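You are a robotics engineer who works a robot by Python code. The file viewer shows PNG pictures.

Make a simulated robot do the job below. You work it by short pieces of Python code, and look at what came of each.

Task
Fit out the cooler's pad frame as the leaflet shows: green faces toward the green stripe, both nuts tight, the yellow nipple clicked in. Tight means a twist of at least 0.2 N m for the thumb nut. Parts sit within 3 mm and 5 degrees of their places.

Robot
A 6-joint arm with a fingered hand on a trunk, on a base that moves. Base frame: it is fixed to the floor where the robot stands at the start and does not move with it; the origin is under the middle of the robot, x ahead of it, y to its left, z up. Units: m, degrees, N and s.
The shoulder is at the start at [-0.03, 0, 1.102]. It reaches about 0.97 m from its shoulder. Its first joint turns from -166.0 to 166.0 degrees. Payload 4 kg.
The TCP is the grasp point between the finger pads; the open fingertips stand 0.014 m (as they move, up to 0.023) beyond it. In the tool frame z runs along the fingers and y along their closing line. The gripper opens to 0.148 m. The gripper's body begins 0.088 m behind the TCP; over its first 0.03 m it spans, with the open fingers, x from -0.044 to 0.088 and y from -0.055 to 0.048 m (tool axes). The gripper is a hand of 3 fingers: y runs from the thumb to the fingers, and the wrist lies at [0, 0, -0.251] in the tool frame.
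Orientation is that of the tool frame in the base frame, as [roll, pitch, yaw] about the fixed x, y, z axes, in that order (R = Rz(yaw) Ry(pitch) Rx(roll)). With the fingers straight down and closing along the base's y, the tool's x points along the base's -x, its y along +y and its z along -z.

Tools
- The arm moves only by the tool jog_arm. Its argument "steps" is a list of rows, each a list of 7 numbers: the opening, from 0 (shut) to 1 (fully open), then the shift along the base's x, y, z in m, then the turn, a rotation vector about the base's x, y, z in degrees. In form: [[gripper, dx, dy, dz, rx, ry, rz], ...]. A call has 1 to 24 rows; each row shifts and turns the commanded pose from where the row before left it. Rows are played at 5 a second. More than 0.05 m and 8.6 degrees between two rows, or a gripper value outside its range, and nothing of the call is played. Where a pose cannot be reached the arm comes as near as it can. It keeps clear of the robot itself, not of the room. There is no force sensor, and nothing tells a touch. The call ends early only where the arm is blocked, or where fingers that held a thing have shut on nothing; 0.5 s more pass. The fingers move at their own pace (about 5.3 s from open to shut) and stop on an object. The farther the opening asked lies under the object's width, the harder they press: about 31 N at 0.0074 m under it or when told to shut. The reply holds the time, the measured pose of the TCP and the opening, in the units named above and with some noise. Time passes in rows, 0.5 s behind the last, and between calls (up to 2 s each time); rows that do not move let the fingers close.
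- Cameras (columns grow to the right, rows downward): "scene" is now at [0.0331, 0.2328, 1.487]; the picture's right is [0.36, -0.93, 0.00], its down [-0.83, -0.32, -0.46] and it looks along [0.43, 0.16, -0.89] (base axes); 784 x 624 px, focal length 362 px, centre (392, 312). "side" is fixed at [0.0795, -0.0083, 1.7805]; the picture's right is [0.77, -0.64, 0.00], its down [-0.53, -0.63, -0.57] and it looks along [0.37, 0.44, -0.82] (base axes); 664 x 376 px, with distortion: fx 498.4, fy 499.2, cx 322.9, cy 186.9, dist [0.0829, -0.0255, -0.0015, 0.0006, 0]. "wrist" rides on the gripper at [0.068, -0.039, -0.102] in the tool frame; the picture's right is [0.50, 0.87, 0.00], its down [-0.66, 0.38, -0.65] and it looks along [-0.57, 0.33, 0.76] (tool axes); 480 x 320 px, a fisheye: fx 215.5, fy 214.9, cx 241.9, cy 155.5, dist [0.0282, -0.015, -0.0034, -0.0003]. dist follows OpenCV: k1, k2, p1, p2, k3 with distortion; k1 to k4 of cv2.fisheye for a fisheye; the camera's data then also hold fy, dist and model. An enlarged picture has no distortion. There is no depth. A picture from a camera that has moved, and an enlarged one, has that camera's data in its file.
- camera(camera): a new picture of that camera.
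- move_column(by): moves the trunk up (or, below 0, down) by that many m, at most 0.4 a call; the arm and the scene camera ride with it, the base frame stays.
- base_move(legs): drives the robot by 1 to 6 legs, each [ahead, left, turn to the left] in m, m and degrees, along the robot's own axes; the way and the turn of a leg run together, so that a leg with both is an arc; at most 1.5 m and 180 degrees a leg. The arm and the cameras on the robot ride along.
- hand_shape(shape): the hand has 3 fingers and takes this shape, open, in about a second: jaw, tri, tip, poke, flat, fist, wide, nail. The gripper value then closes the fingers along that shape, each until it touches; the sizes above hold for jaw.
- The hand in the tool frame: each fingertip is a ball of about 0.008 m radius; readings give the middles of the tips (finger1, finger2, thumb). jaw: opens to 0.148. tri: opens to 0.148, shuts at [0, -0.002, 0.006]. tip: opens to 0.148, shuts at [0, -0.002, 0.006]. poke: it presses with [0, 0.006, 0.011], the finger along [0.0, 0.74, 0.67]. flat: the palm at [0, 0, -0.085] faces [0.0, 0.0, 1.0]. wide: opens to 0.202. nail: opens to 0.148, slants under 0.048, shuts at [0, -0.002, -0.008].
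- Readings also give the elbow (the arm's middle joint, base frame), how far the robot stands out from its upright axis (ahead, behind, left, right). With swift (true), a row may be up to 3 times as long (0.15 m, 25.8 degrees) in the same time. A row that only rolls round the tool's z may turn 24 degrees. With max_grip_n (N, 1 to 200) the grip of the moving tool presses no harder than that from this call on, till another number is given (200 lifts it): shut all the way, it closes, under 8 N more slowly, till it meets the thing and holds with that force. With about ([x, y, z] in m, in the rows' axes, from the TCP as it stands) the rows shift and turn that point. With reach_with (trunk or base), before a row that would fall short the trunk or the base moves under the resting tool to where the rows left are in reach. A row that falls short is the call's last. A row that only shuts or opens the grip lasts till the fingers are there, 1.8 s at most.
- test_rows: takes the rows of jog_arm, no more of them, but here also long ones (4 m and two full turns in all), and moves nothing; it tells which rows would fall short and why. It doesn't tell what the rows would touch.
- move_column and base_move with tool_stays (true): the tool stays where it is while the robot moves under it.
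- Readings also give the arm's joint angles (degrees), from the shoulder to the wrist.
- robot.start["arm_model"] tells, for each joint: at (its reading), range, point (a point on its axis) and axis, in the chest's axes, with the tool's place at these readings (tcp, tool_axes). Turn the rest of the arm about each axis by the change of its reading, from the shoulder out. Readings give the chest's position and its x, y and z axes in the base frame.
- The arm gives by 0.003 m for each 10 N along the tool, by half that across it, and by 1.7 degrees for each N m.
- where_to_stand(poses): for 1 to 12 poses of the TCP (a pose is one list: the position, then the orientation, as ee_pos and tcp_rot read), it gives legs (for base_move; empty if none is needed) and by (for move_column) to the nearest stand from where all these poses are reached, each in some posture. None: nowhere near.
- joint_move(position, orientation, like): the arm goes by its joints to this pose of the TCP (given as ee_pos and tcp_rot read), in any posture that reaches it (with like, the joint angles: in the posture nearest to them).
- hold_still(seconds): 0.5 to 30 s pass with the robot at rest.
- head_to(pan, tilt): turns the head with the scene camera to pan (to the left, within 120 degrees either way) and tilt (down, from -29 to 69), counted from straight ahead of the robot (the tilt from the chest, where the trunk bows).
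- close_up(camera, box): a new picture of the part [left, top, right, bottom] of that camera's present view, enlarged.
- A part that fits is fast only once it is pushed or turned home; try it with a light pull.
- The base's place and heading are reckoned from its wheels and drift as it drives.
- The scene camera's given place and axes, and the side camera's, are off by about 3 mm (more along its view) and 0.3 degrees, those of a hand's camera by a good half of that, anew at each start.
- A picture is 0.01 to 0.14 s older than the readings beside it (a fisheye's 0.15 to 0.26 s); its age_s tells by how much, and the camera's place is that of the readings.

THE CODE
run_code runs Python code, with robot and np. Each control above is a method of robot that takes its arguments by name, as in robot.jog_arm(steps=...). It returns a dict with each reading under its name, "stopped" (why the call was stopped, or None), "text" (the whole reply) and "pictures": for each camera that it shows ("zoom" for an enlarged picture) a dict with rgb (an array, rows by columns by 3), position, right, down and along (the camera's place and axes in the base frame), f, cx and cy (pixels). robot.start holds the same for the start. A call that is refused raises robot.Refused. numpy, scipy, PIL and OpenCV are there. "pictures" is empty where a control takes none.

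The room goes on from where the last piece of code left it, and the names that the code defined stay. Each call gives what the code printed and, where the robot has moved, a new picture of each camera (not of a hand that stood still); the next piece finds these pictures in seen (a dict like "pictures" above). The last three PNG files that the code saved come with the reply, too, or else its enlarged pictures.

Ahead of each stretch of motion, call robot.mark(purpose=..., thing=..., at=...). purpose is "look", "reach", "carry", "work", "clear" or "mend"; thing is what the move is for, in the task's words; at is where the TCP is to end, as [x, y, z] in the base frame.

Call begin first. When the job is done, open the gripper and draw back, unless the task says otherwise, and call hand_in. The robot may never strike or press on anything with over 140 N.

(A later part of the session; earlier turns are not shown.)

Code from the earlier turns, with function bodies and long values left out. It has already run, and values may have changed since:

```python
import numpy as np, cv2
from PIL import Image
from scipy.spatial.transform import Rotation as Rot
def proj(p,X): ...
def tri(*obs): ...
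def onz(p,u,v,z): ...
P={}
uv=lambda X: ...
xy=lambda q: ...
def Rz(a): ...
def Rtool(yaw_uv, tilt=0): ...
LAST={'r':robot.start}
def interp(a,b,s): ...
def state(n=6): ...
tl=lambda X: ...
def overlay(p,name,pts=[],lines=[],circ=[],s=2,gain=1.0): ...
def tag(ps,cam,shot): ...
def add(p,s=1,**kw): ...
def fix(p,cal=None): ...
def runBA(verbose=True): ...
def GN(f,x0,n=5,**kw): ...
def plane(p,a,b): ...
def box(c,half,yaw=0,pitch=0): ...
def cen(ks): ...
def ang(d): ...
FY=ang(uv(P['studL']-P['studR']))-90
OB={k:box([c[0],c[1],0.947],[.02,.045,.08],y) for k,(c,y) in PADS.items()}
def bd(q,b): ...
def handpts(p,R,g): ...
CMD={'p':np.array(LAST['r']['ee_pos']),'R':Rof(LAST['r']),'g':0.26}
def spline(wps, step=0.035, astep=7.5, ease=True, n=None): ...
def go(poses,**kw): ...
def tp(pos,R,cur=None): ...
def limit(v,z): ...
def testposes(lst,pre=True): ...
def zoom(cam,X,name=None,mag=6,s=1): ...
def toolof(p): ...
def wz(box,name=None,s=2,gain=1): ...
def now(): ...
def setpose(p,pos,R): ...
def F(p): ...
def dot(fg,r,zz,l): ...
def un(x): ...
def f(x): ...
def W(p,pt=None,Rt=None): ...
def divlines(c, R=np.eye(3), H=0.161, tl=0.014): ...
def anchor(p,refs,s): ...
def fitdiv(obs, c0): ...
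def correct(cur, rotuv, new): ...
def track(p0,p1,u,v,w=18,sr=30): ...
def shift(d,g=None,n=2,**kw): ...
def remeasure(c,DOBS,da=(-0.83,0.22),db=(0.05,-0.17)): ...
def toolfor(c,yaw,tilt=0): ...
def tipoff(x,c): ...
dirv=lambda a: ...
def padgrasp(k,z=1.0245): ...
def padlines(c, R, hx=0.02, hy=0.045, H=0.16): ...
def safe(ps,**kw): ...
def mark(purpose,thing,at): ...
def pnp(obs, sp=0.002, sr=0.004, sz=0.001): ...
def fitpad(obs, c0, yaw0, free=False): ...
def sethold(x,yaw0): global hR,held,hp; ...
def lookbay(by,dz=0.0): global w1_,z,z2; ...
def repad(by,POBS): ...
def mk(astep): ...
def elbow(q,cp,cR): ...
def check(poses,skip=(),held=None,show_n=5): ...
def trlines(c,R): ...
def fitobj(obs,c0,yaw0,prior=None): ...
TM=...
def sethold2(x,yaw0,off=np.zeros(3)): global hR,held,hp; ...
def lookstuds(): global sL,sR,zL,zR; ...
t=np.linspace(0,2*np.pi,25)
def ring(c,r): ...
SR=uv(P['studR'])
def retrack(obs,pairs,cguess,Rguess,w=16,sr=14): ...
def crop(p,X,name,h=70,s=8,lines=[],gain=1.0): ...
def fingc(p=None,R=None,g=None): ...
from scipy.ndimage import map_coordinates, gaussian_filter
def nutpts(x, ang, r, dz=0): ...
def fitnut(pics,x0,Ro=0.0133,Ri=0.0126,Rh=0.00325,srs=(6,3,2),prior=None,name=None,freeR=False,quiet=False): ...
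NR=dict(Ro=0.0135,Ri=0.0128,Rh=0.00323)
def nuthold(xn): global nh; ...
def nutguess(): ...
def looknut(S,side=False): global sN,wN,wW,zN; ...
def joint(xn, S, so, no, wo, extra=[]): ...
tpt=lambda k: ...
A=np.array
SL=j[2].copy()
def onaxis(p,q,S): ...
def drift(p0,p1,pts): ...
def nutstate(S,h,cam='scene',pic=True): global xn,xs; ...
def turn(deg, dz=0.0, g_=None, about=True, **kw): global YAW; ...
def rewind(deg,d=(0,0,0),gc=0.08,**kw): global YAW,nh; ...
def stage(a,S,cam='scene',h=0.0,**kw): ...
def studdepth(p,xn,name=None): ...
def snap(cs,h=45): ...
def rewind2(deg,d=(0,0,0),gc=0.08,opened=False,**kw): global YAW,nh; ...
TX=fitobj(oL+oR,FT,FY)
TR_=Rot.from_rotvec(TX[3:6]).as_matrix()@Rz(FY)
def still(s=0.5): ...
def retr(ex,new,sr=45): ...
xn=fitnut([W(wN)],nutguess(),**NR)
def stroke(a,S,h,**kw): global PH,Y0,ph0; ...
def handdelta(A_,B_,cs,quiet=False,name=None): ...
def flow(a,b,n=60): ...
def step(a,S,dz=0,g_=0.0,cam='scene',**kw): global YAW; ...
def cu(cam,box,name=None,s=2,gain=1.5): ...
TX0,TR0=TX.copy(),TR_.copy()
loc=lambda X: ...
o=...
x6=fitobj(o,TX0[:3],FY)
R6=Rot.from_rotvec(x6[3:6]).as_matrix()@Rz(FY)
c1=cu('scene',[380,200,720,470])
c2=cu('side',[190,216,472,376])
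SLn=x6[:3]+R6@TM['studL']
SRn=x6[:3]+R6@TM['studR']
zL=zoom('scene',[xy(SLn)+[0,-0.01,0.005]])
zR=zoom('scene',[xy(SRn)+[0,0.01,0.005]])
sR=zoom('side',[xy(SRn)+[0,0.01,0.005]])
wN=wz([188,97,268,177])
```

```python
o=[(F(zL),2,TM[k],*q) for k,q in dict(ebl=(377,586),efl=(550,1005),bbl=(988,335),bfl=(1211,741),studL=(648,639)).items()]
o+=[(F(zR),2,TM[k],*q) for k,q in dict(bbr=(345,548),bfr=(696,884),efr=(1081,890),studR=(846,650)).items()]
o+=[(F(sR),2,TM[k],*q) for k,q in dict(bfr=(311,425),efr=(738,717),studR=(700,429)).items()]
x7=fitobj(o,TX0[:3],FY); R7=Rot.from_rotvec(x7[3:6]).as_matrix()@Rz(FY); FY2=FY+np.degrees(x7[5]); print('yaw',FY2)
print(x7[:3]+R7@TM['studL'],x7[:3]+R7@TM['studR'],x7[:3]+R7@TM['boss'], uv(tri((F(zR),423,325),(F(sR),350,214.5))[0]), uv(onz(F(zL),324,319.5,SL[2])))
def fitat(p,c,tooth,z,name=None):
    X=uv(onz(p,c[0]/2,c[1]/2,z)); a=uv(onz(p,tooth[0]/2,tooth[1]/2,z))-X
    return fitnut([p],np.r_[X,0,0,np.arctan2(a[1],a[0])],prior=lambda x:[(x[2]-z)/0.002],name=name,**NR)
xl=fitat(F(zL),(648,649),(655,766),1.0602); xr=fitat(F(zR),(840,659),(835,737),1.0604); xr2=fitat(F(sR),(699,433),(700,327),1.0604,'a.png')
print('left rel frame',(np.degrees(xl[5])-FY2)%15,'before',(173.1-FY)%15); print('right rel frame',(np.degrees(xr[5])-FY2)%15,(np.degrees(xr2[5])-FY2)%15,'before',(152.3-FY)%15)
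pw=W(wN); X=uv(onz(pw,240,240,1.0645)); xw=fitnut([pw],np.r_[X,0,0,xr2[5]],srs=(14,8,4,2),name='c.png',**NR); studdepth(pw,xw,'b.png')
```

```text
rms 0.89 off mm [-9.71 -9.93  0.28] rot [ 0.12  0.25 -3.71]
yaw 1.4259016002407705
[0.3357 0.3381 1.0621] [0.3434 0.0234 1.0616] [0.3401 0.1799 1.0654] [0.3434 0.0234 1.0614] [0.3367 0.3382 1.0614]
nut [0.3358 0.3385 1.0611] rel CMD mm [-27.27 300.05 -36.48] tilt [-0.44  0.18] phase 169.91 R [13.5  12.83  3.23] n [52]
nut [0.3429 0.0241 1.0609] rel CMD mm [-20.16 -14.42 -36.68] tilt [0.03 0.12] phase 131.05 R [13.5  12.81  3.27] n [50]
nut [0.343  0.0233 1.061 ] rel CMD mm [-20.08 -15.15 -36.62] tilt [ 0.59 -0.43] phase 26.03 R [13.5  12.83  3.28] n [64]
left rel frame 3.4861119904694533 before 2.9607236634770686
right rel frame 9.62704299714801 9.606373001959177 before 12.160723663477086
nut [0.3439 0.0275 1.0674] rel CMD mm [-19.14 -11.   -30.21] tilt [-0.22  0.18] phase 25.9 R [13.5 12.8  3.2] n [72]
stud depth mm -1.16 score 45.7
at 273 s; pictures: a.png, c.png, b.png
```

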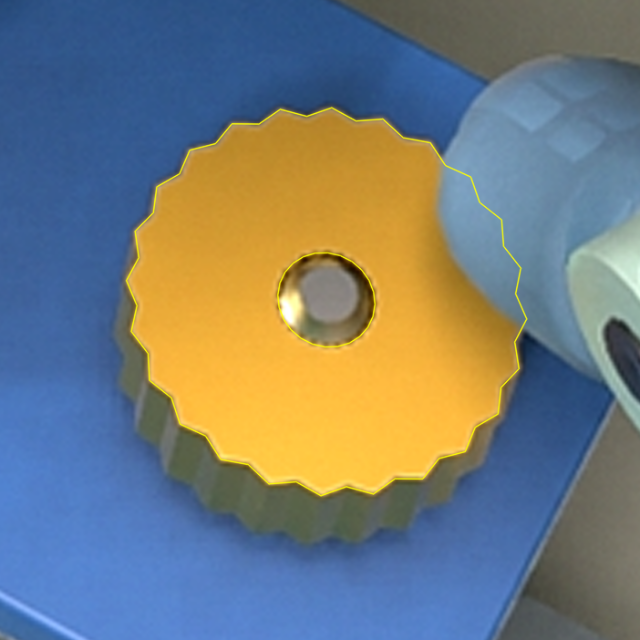

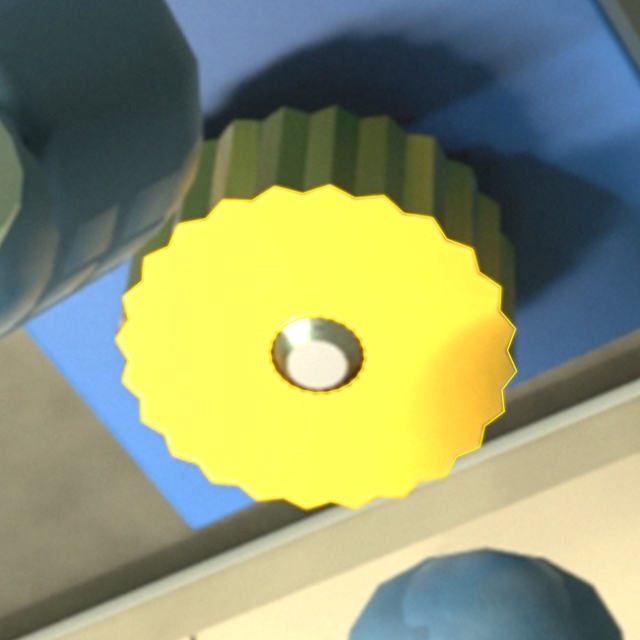

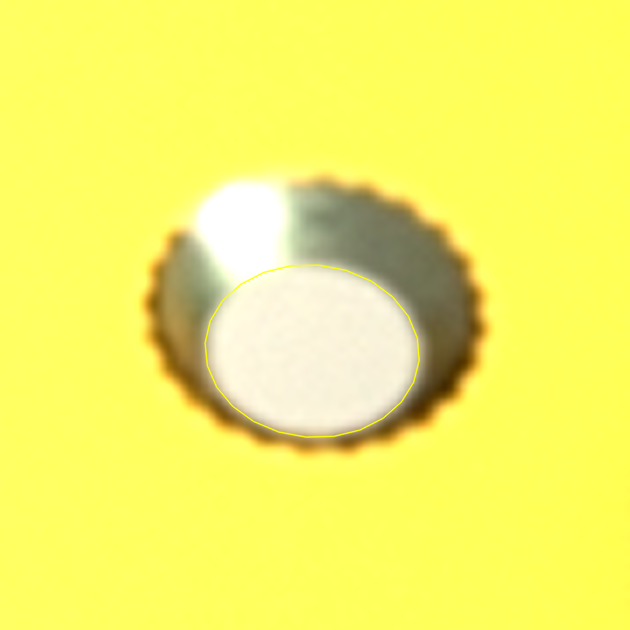

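```python
def flatfit(p,x,name=None,h=40,s=8,gain=1.3):
    im=gaussian_filter(p['rgb'].astype(float),(0.5,0.5,0)); a=np.linspace(0,2*np.pi,48,endpoint=False); best=(0,0,0); 
    for r in np.arange(0.0019,0.00221,0.00005):
        for d in np.arange(-0.0018,-0.0006,0.00001):
            qi,qo=proj(p,nutpts(x,a,r-0.0001,-d)),proj(p,nutpts(x,a,r+0.0001,-d))
            df=np.stack([map_coordinates(im[...,c],[qi[:,1]-.5,qi[:,0]-.5],order=1)-map_coordinates(im[...,c],[qo[:,1]-.5,qo[:,0]-.5],order=1) for c in range(3)],1)
            sc=np.sqrt(np.linalg.norm(df,axis=1)).mean()
            if sc>best[0]: best=(sc,r,d)
    print(p['cam'],'flat r',round(best[1]*1000,2),'depth',round(best[2]*1000,2))
    return cv2.resize(crop(p,xy(x[:3]),None,h=h,s=s,lines=[nutpts(x,t,best[1],-best[2]),nutpts(x,t,.0032)],gain=gain),(480,480))
ims=[flatfit(pw,xw,gain=1.0),flatfit(F(zR),xr,h=26,s=10),flatfit(F(zL),xl,h=26,s=10)]
Image.fromarray(np.hstack(ims)).save('a.png')
```

```text
wrist flat r 2.0 depth -1.13
scene flat r 1.95 depth -1.14
scene flat r 2.0 depth -1.27
at 273 s; pictures: a.png
```

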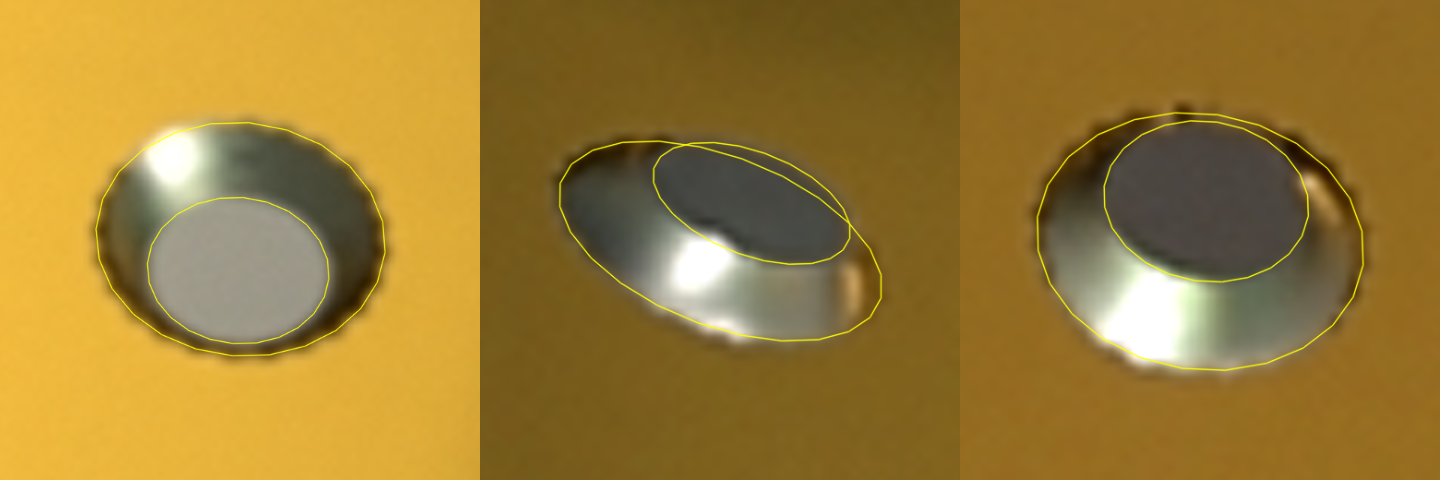

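```python
CMD['p']=CMD['p']-xy(A([0.0005,0.001,0.0045]))
SL=A([0.3363,0.3382,1.0614]); SR=A([0.3434,0.0234,1.0616]); FYold=FY; FY=FY2
D_=Rz(FY-FYold); TX=np.r_[x7[:2]+[0.0002,0],TX0[2],0,0,0]; TR_=Rz(FY)
for k in ('postL','postR','studL','studR','e1','e2','pM','pR','pL','plate','tbox','boss','nutL'):
    c,h,R=OB[k]; OB[k]=(TX[:3]+D_@(c-TX0[:3]),h,D_@R)
OB.pop('nut2',None); OB['nutR']=(np.r_[SR[:2],1.053],A([.0135,.0135,.0075]),np.eye(3))
mark('mend','thumb nut',SR+[0,0,0.0006])
ps=spline([(SR+[0.0,0.0026,0.022],Rtool(-14),0.25),(SR+[0,0.0026,0.009],Rtool(-6),0.25,0.008)],astep=8.3)
okk=safe(ps,show_n=5)
go(ps); YAW=-6; still(0.5)
nuthold(np.r_[SR+[0,0.0026,-0.001],0,0,xr2[5]])
nutstate(SR,-0.0012); studdepth(W(wN),xn); flatfit(W(wN),xn);
```

```text
clear [('nutR', (0.0004, 7)), ('tbox', (0.0062, 7)), ('plate', (0.0105, 7)), ('studR', (0.0115, 7)), ('postR', (0.0165, 7))]
q [ 38.  -7.  92.   7.  80. -37.] [41. -6. 97.  8. 84. 15.] end [ 40.  -6.  97.   8.  80. -37.]
8 every row is in reach
max step 0.0077 8.27
t 274.9 stopped None uvz [0.3428 0.0263 1.0687] rot [-180.0, -0.4, 102.3] w 0.0378 q [40.7, -6.1, 0.0, 97.1, 8.2, 80.3, -37.3] 
 tips [[0.0231, 0.0142, 0.0064], [-0.0229, 0.0127, 0.0054], [0.0, -0.0272, 0.0068]]
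 err mm [-0.6  0.3 -1.9] deg [ 0.4  -0.04  0.07] chest [-0.0983, 0.2399, 0.9799]
t 275.4 stopped None uvz [0.3426 0.0263 1.069 ] rot [180.0, -0.4, 102.1] w 0.0378 q [40.7, -6.2, 0.0, 97.1, 8.2, 80.3, -37.2] 
 tips [[0.0231, 0.0142, 0.0064], [-0.0229, 0.0127, 0.0054], [0.0, -0.0272, 0.0068]]
nut [0.3418 0.0263 1.0616] rel CMD mm [-1.58  0.33 -8.99] tilt [-0.33  0.28] phase 26.01 R [13.5  12.8   3.24] n [64]
nut [0.3431 0.0237 1.0606] rel CMD mm [-0.3  -2.33 -9.99] tilt [-0.11 -0.13] phase 26.08 R [13.5  12.8   3.24] n [42]
nut top - stud top [-0.12 -0.07 -1.23]
stud depth mm -1.2 score 24.5
wrist flat r 2.0 depth -1.17
at 275 s; pictures: scene, wrist, side, c.png, a.png
```

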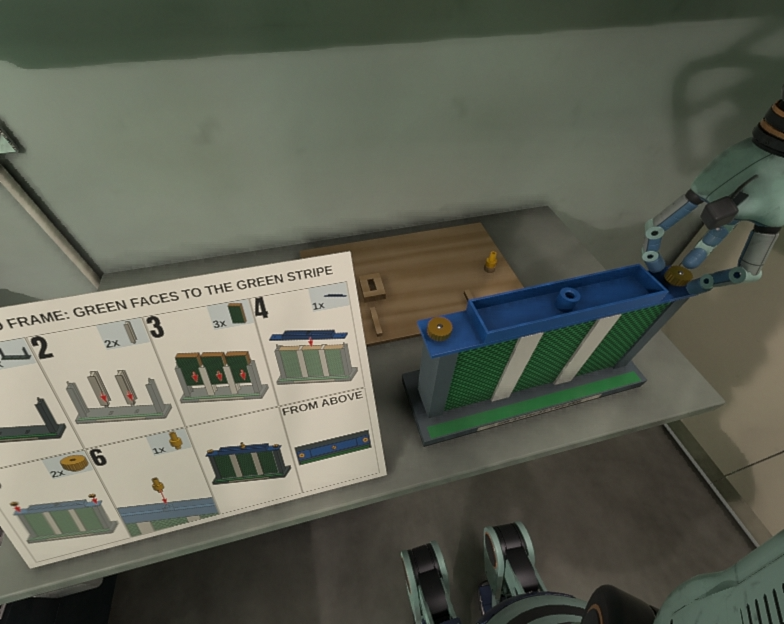

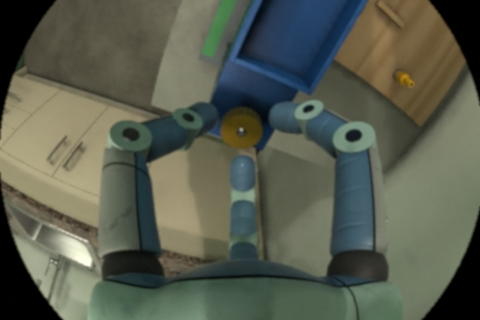

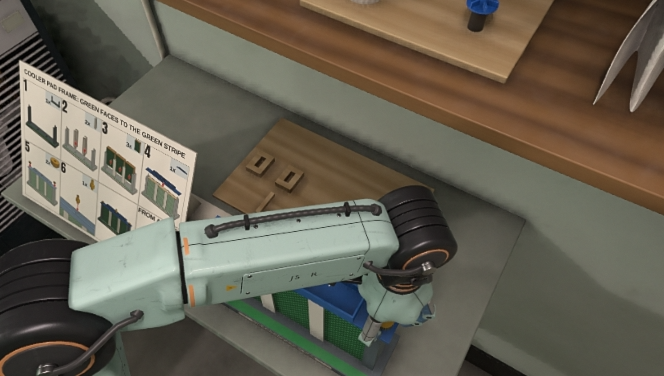

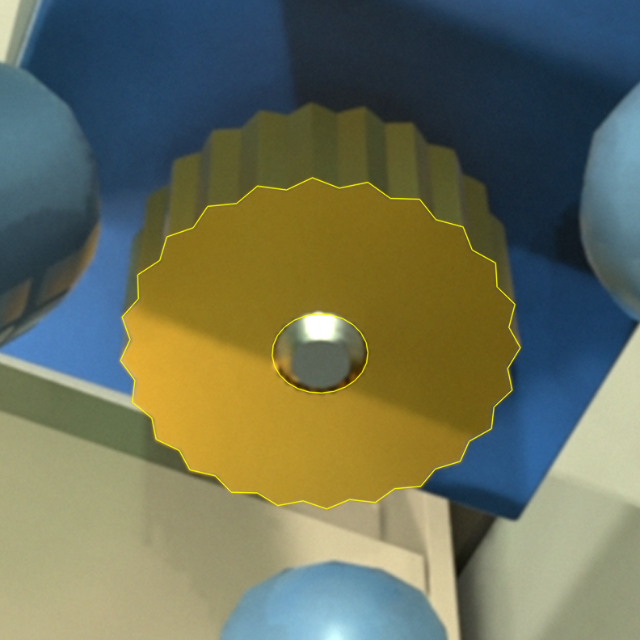

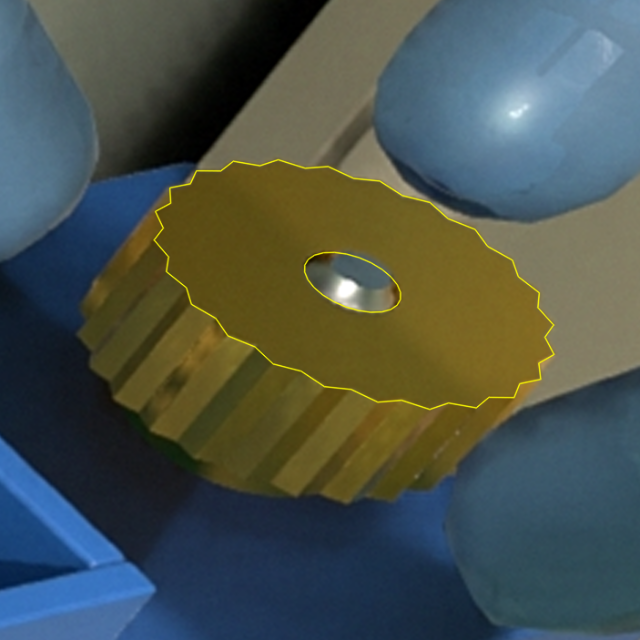

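```python
gn=nutguess()
shift([-1.4,0.3,-7.5],g=0.21,n=2); still(0.5); nuthold(gn)
nutstate(SR,-0.0012,pic=False); rel=(xn[:3]-uv(CMD['p']))*1000
if -2.0<rel[2]<-0.9 and np.hypot(*rel[:2])<1.0:
    go([(CMD['p'],CMD['R'],0.10)],max_grip_n=28); still(0.5)
    nutstate(SR,-0.0012); flatfit(W(wN),xn)
wW=wz([162,62,322,222]); overlay(W(wW),'b.png',gain=1.5)
```

```text
t 276.2 stopped None uvz [0.3417 0.0248 1.0627] rot [180.0, -0.4, 102.1] w 0.0319 q [40.7, -6.2, 0.0, 98.4, 8.2, 79.0, -37.4] 
 tips [[0.0196, 0.0117, 0.006], [-0.0193, 0.0111, 0.0049], [0.0, -0.0232, 0.0064]]
 err mm [-0.3 -1.5 -0.4] deg [ 0.4  -0.04 -0.13] chest [-0.0984, 0.2399, 0.9799]
t 276.7 stopped None uvz [0.3417 0.0248 1.0626] rot [180.0, -0.4, 102.1] w 0.0321 q [40.7, -6.2, 0.0, 98.4, 8.2, 79.0, -37.4] 
 tips [[0.0218, 0.0117, 0.005], [-0.0213, 0.0117, 0.006], [0.0003, -0.0243, 0.0066]]
nut [0.3417 0.0271 1.0615] rel CMD mm [-0.26  0.75 -1.57] tilt [-0.65  0.04] phase 26.18 R [13.5  12.8   3.23] n [60]
nut [0.3431 0.0238 1.0606] rel CMD mm [ 1.05 -2.51 -2.53] tilt [-0.2  -0.12] phase 26.13 R [13.5  12.8   3.25] n [44]
nut top - stud top [-0.11 -0.06 -1.36]
t 277.8 stopped None uvz [0.3422 0.025  1.0609] rot [180.0, -0.4, 102.1] w 0.0256 q [40.6, -6.2, 0.0, 98.5, 8.2, 78.9, -37.3] 
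 tips [[0.0154, 0.0087, 0.0055], [-0.0154, 0.0089, 0.0035], [-0.001, -0.018, 0.0052]]
 err mm [ 0.2 -1.3 -2.2] deg [ 0.4  -0.04 -0.13] chest [-0.0983, 0.2402, 0.9799]
t 278.3 stopped None uvz [0.3421 0.0251 1.0609] rot [180.0, -0.4, 102.1] w 0.0251 q [40.6, -6.2, 0.0, 98.5, 8.2, 78.9, -37.3] 
 tips [[0.0154, 0.0087, 0.0055], [-0.0154, 0.0089, 0.0035], [-0.001, -0.018, 0.0052]]
nut [0.3413 0.0264 1.0623] rel CMD mm [-0.66  0.1  -0.81] tilt [-0.43 -0.09] phase 26.33 R [13.5  12.8   3.23] n [54]
nut [0.3428 0.0237 1.0606] rel CMD mm [ 0.76 -2.62 -2.51] tilt [ 0.11 -0.27] phase 26.52 R [13.5  12.8   3.22] n [32]
nut top - stud top [-0.38 -0.2  -1.36]
wrist flat r 2.0 depth -1.32
at 278 s; pictures: scene, wrist, side, c.png, a.png, b.png
```

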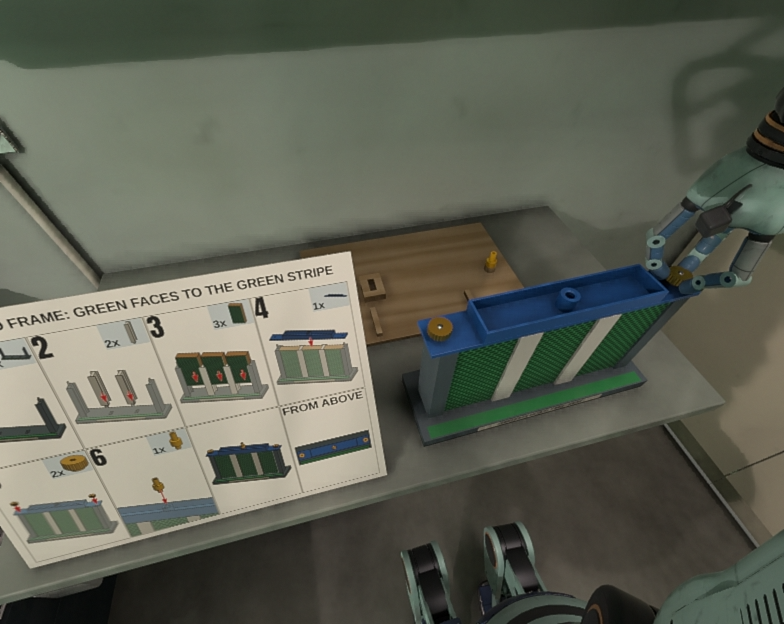

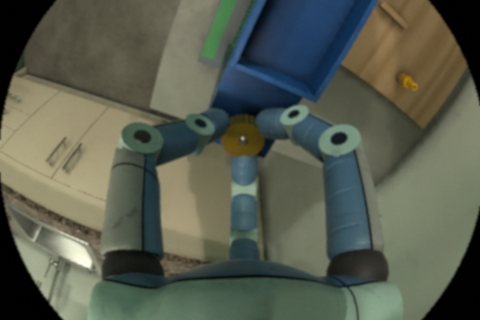

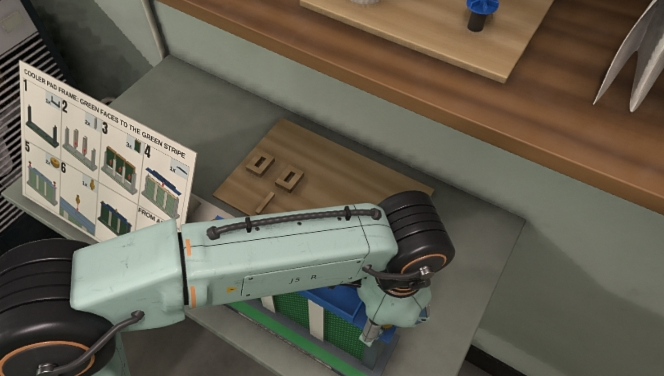

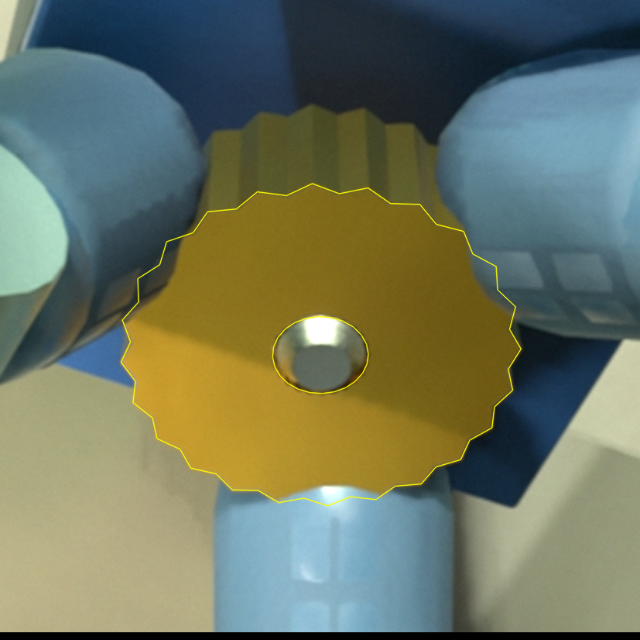

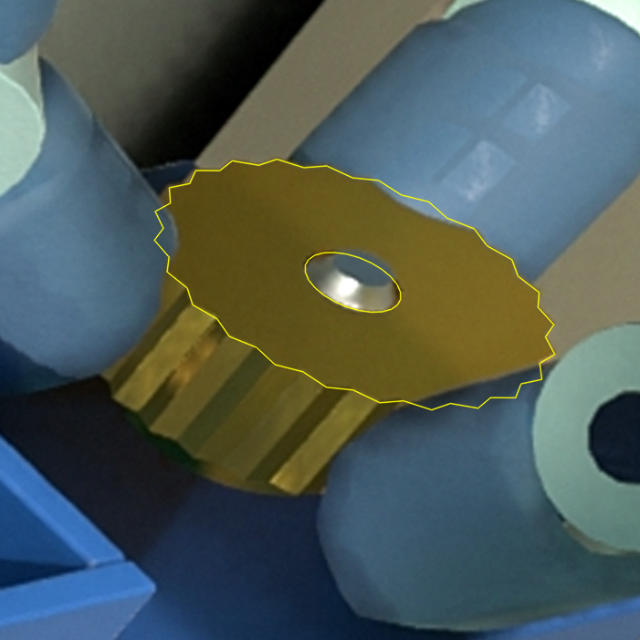

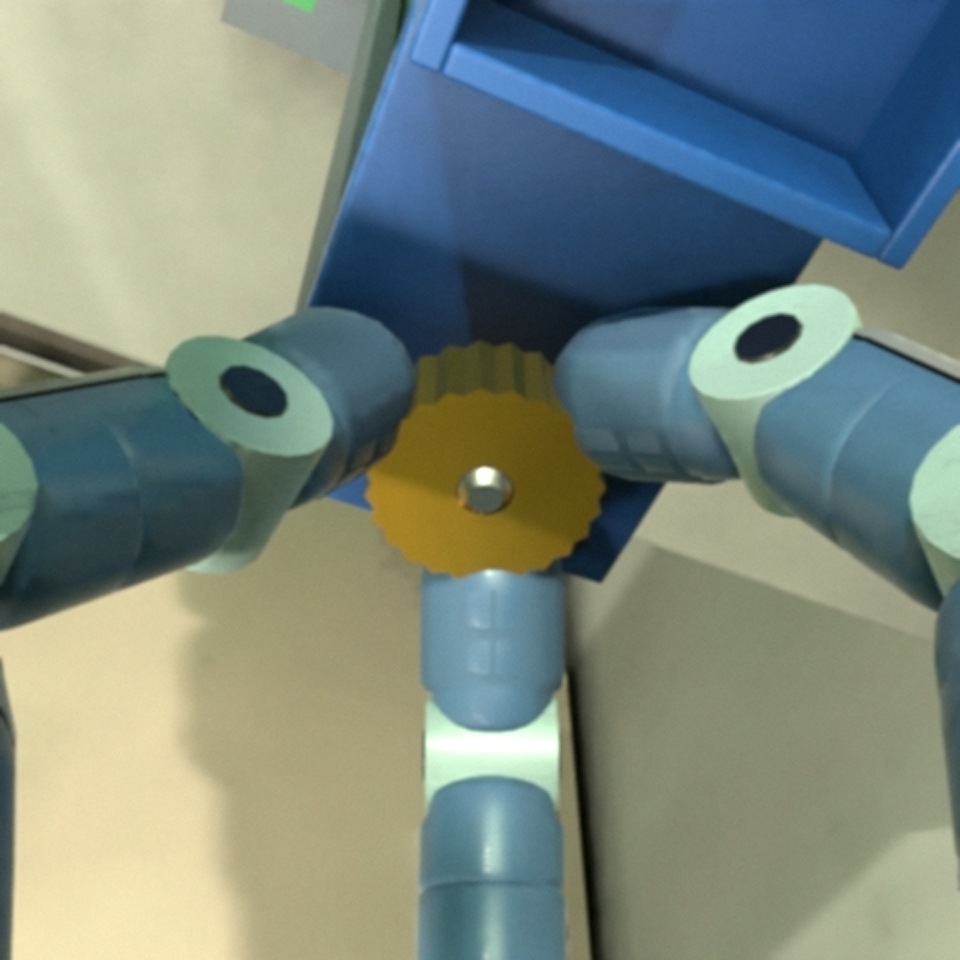

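```python
step(14,SR,g_=0.10)
wW=wz([162,62,322,222]); overlay(W(wW),'b.png',gain=1.5)
```

```text
t 279.2 stopped None uvz [0.3424 0.0244 1.0609] rot [-179.9, -0.4, 88.5] w 0.0246 q [40.5, -6.2, 0.0, 98.5, 8.1, 78.9, -23.6] 
 tips [[0.0166, 0.005, 0.005], [-0.0135, 0.0116, 0.0044], [-0.001, -0.018, 0.0052]]
 err mm [ 0.4 -1.9 -2.2] deg [ 0.41 -0.04  0.27] chest [-0.0981, 0.2395, 0.9799]
t 279.7 stopped None uvz [0.3425 0.0245 1.0608] rot [-179.8, -0.4, 88.5] w 0.0246 q [40.5, -6.2, 0.0, 98.5, 8.1, 78.9, -23.6] 
 tips [[0.0166, 0.005, 0.005], [-0.0135, 0.0116, 0.004], [-0.001, -0.018, 0.0052]]
nut [0.3412 0.027  1.0624] rel CMD mm [-0.8   0.65 -0.74] tilt [-0.39 -0.08] phase 10.58 R [13.5  12.8   3.23] n [55]
nut [0.343  0.0237 1.0603] rel CMD mm [ 1.04 -2.57 -2.82] tilt [ 0.09 -0.42] phase 11.48 R [13.5  12.8   3.22] n [36]
nut top - stud top [-0.14 -0.08 -1.62]
stud depth mm -1.28 score 26.9
YAW -20 nut advanced 0.76 world 0.04 yaw err 0.27
at 280 s; pictures: scene, wrist, side, c.png, a.png, b.png
```

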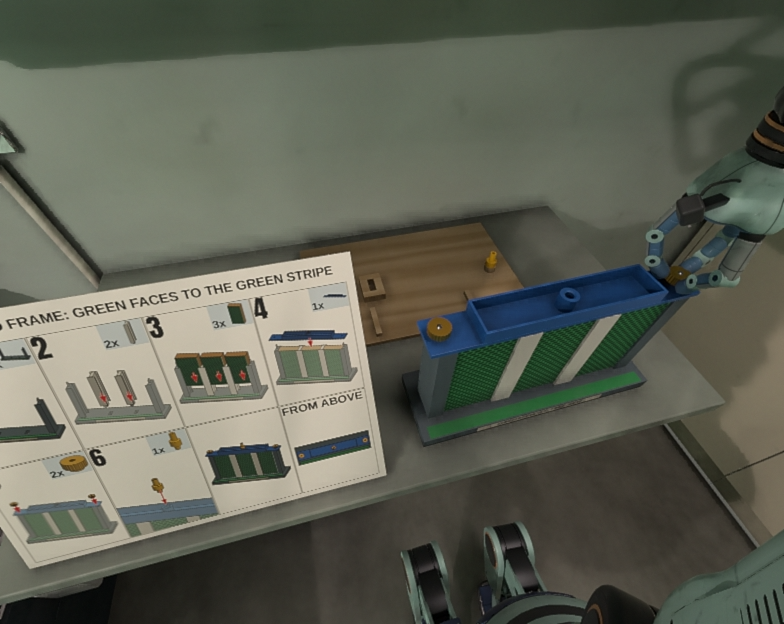

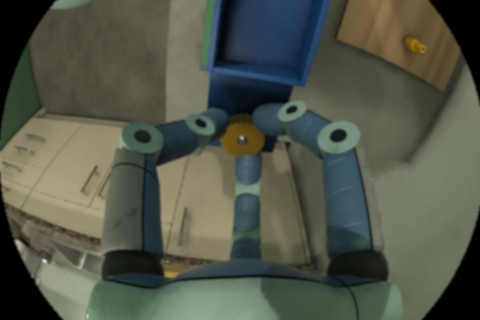

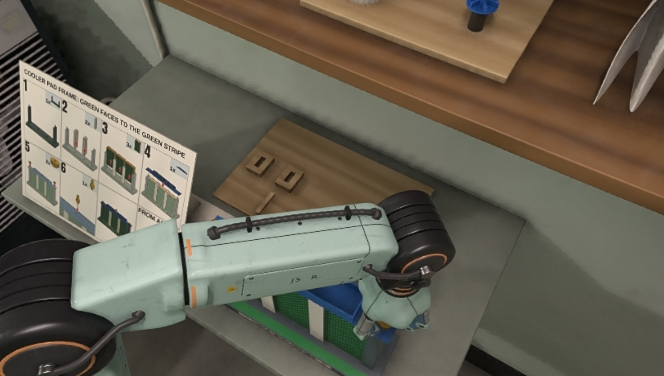

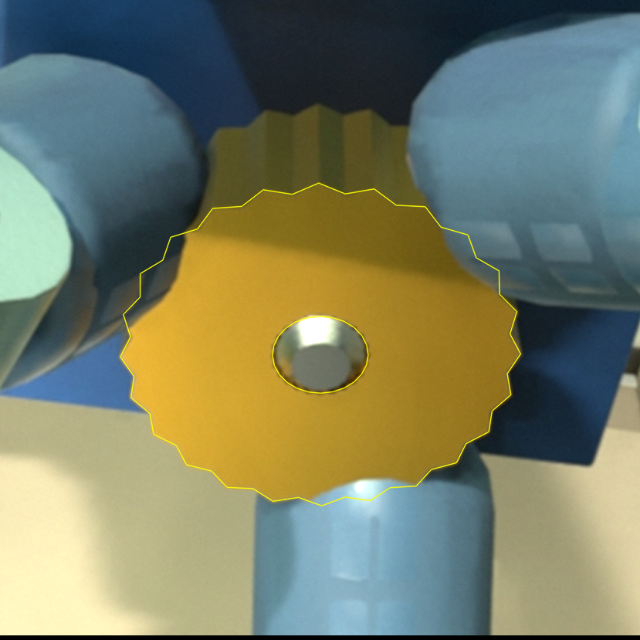

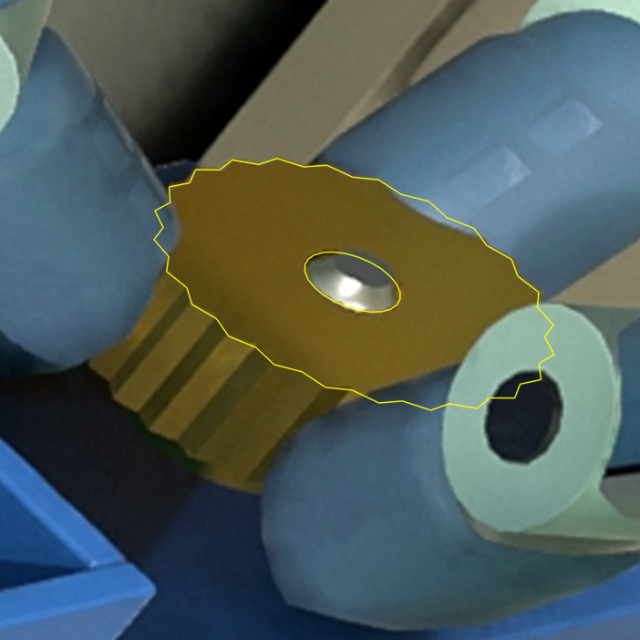

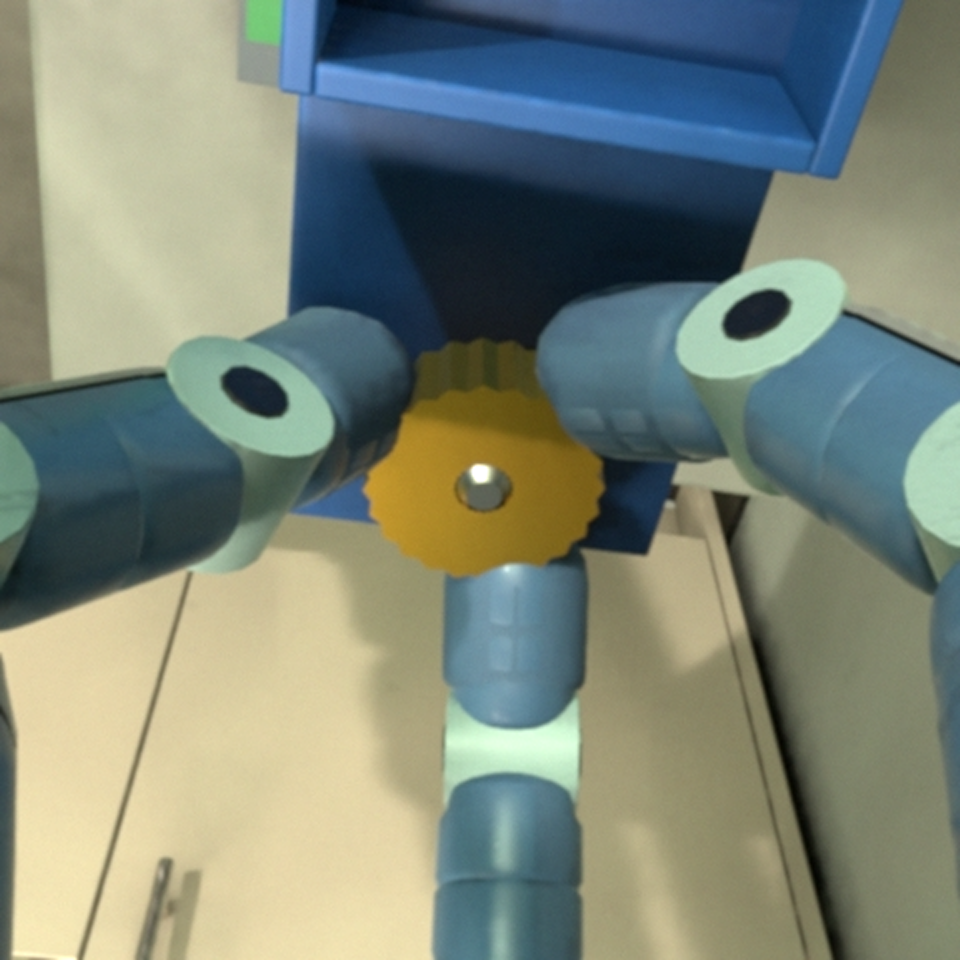

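```python
import inspect
print(CMD, YAW, uv(CMD['p']))
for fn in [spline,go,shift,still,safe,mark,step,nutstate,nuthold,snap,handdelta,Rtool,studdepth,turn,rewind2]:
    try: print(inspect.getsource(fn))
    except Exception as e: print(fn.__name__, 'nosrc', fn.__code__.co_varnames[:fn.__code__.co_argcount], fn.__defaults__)
print(LAST['text'] if isinstance(LAST,dict) and 'text' in LAST else LAST)
```

```text
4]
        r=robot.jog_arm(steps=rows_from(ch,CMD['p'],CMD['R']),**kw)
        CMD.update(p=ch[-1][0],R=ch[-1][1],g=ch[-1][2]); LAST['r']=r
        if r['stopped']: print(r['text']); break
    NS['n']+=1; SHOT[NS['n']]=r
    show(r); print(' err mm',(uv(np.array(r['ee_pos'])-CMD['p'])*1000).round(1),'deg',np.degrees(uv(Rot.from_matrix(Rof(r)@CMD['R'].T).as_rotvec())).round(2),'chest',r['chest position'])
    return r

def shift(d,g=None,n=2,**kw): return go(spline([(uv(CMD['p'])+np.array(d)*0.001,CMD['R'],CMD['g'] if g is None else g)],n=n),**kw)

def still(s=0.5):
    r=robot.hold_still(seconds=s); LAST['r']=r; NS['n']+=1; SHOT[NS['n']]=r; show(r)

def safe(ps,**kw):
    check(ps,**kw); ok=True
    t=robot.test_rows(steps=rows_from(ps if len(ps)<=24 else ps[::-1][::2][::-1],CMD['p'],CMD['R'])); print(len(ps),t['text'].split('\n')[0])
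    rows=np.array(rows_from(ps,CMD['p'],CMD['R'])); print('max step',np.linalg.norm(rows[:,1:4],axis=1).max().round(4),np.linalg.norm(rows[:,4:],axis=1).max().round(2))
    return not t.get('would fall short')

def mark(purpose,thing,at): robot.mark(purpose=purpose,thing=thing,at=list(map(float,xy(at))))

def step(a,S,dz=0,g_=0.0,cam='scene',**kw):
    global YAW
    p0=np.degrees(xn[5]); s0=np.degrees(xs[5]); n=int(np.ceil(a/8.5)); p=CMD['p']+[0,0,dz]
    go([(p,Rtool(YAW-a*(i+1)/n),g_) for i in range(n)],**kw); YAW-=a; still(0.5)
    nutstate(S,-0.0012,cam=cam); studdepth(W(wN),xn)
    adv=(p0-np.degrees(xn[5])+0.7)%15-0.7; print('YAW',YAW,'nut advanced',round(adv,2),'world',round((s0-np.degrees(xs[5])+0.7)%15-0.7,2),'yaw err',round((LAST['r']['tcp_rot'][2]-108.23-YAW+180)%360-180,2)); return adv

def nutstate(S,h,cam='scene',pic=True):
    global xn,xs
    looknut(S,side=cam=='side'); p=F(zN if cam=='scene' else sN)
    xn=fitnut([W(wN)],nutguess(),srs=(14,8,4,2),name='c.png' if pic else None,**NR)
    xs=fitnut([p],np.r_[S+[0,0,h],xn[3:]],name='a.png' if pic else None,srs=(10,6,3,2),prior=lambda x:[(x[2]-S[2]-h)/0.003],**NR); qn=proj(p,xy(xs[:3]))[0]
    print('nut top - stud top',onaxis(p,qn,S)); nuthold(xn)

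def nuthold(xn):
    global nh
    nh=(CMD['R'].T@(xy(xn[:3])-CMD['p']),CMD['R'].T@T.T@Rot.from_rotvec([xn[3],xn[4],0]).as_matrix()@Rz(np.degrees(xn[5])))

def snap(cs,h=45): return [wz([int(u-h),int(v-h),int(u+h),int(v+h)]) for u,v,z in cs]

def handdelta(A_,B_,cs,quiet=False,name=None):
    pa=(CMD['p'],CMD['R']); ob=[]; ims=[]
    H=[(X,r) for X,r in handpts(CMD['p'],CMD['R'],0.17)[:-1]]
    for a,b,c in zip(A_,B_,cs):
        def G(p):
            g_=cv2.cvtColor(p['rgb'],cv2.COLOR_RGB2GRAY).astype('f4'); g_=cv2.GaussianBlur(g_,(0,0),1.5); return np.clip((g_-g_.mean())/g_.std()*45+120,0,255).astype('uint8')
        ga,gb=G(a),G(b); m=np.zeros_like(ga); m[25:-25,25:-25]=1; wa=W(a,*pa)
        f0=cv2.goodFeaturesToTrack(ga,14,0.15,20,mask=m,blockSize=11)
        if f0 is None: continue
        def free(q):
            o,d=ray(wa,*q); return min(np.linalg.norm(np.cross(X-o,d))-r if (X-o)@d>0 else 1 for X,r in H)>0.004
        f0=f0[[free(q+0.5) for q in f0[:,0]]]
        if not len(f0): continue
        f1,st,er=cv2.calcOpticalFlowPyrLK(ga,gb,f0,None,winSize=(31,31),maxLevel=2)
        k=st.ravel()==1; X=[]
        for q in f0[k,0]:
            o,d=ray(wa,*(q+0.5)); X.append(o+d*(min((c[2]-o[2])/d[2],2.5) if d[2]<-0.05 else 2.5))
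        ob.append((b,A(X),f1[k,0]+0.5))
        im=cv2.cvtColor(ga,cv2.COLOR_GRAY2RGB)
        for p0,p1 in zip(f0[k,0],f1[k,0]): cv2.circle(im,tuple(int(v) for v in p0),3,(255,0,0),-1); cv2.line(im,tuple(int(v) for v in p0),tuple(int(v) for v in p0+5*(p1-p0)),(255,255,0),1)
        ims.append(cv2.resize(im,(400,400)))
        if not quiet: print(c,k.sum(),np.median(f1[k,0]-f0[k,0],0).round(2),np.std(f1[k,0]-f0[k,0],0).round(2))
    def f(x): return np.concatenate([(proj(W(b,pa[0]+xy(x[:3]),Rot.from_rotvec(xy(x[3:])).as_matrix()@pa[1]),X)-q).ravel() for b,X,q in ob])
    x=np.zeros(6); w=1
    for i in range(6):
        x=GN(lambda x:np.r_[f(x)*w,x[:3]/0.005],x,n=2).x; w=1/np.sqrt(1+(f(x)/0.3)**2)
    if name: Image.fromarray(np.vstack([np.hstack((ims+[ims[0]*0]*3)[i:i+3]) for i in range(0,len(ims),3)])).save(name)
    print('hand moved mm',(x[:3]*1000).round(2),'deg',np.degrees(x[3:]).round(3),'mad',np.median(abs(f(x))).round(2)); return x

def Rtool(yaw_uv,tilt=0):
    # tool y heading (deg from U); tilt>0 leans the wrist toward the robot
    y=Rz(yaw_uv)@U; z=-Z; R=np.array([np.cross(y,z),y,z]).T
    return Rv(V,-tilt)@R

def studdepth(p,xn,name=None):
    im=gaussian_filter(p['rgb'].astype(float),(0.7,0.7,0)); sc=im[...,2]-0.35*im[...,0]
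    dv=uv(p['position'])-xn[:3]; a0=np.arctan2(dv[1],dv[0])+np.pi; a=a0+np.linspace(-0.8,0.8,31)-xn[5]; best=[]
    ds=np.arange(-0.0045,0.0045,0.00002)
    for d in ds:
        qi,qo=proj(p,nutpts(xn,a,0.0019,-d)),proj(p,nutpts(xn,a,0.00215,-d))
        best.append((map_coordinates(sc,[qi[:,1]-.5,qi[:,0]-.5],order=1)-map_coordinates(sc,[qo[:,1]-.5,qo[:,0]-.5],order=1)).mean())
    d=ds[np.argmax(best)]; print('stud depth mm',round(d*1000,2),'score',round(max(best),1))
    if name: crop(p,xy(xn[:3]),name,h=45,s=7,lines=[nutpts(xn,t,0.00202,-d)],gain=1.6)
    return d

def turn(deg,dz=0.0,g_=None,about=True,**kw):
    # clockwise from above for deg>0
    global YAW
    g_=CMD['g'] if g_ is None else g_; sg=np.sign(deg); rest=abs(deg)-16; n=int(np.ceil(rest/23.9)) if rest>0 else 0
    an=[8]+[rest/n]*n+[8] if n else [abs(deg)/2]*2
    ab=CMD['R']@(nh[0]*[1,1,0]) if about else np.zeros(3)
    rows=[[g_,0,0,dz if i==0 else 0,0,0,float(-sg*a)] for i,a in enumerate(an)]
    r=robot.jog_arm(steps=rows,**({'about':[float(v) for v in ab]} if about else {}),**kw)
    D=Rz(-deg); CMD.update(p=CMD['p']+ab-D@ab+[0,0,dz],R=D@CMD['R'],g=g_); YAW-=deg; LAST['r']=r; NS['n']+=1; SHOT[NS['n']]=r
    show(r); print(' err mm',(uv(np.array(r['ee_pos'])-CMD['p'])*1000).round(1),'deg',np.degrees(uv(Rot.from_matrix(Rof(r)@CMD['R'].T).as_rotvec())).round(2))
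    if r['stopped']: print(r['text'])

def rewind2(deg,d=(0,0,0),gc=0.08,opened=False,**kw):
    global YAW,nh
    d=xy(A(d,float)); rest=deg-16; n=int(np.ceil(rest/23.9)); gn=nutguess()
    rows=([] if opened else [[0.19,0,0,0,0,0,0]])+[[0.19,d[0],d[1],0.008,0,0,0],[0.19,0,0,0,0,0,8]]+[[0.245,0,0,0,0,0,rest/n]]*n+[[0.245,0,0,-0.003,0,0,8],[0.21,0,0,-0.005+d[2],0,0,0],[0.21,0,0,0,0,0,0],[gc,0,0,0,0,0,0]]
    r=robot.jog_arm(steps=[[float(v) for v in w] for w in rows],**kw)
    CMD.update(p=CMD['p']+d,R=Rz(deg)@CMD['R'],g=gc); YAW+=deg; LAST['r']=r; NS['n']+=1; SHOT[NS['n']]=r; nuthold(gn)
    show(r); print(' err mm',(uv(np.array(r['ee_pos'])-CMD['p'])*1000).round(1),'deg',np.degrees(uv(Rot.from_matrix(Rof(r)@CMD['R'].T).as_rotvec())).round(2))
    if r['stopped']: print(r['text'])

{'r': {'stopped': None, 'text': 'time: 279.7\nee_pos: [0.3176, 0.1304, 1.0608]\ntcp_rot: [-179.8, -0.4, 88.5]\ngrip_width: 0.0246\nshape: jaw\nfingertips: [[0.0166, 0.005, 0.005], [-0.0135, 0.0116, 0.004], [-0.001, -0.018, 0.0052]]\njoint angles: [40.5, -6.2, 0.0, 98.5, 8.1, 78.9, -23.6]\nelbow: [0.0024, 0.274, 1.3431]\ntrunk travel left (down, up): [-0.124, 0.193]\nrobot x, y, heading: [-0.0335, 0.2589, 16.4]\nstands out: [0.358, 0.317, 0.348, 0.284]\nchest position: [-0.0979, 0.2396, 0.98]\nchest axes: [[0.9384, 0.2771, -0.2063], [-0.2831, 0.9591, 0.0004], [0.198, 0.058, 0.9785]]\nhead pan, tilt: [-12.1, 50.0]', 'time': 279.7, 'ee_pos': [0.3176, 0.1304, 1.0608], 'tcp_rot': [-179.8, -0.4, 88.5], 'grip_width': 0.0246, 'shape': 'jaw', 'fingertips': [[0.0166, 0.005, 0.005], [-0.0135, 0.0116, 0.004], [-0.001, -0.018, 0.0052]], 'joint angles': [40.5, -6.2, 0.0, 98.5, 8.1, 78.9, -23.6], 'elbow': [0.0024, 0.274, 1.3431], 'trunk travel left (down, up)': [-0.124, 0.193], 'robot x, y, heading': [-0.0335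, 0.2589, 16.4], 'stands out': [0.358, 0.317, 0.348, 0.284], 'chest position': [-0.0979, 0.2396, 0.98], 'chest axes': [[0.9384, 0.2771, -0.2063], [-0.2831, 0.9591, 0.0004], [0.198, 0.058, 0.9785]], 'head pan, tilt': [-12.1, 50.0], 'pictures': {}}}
at 280 s; pictures: none, as the robot has not moved
```

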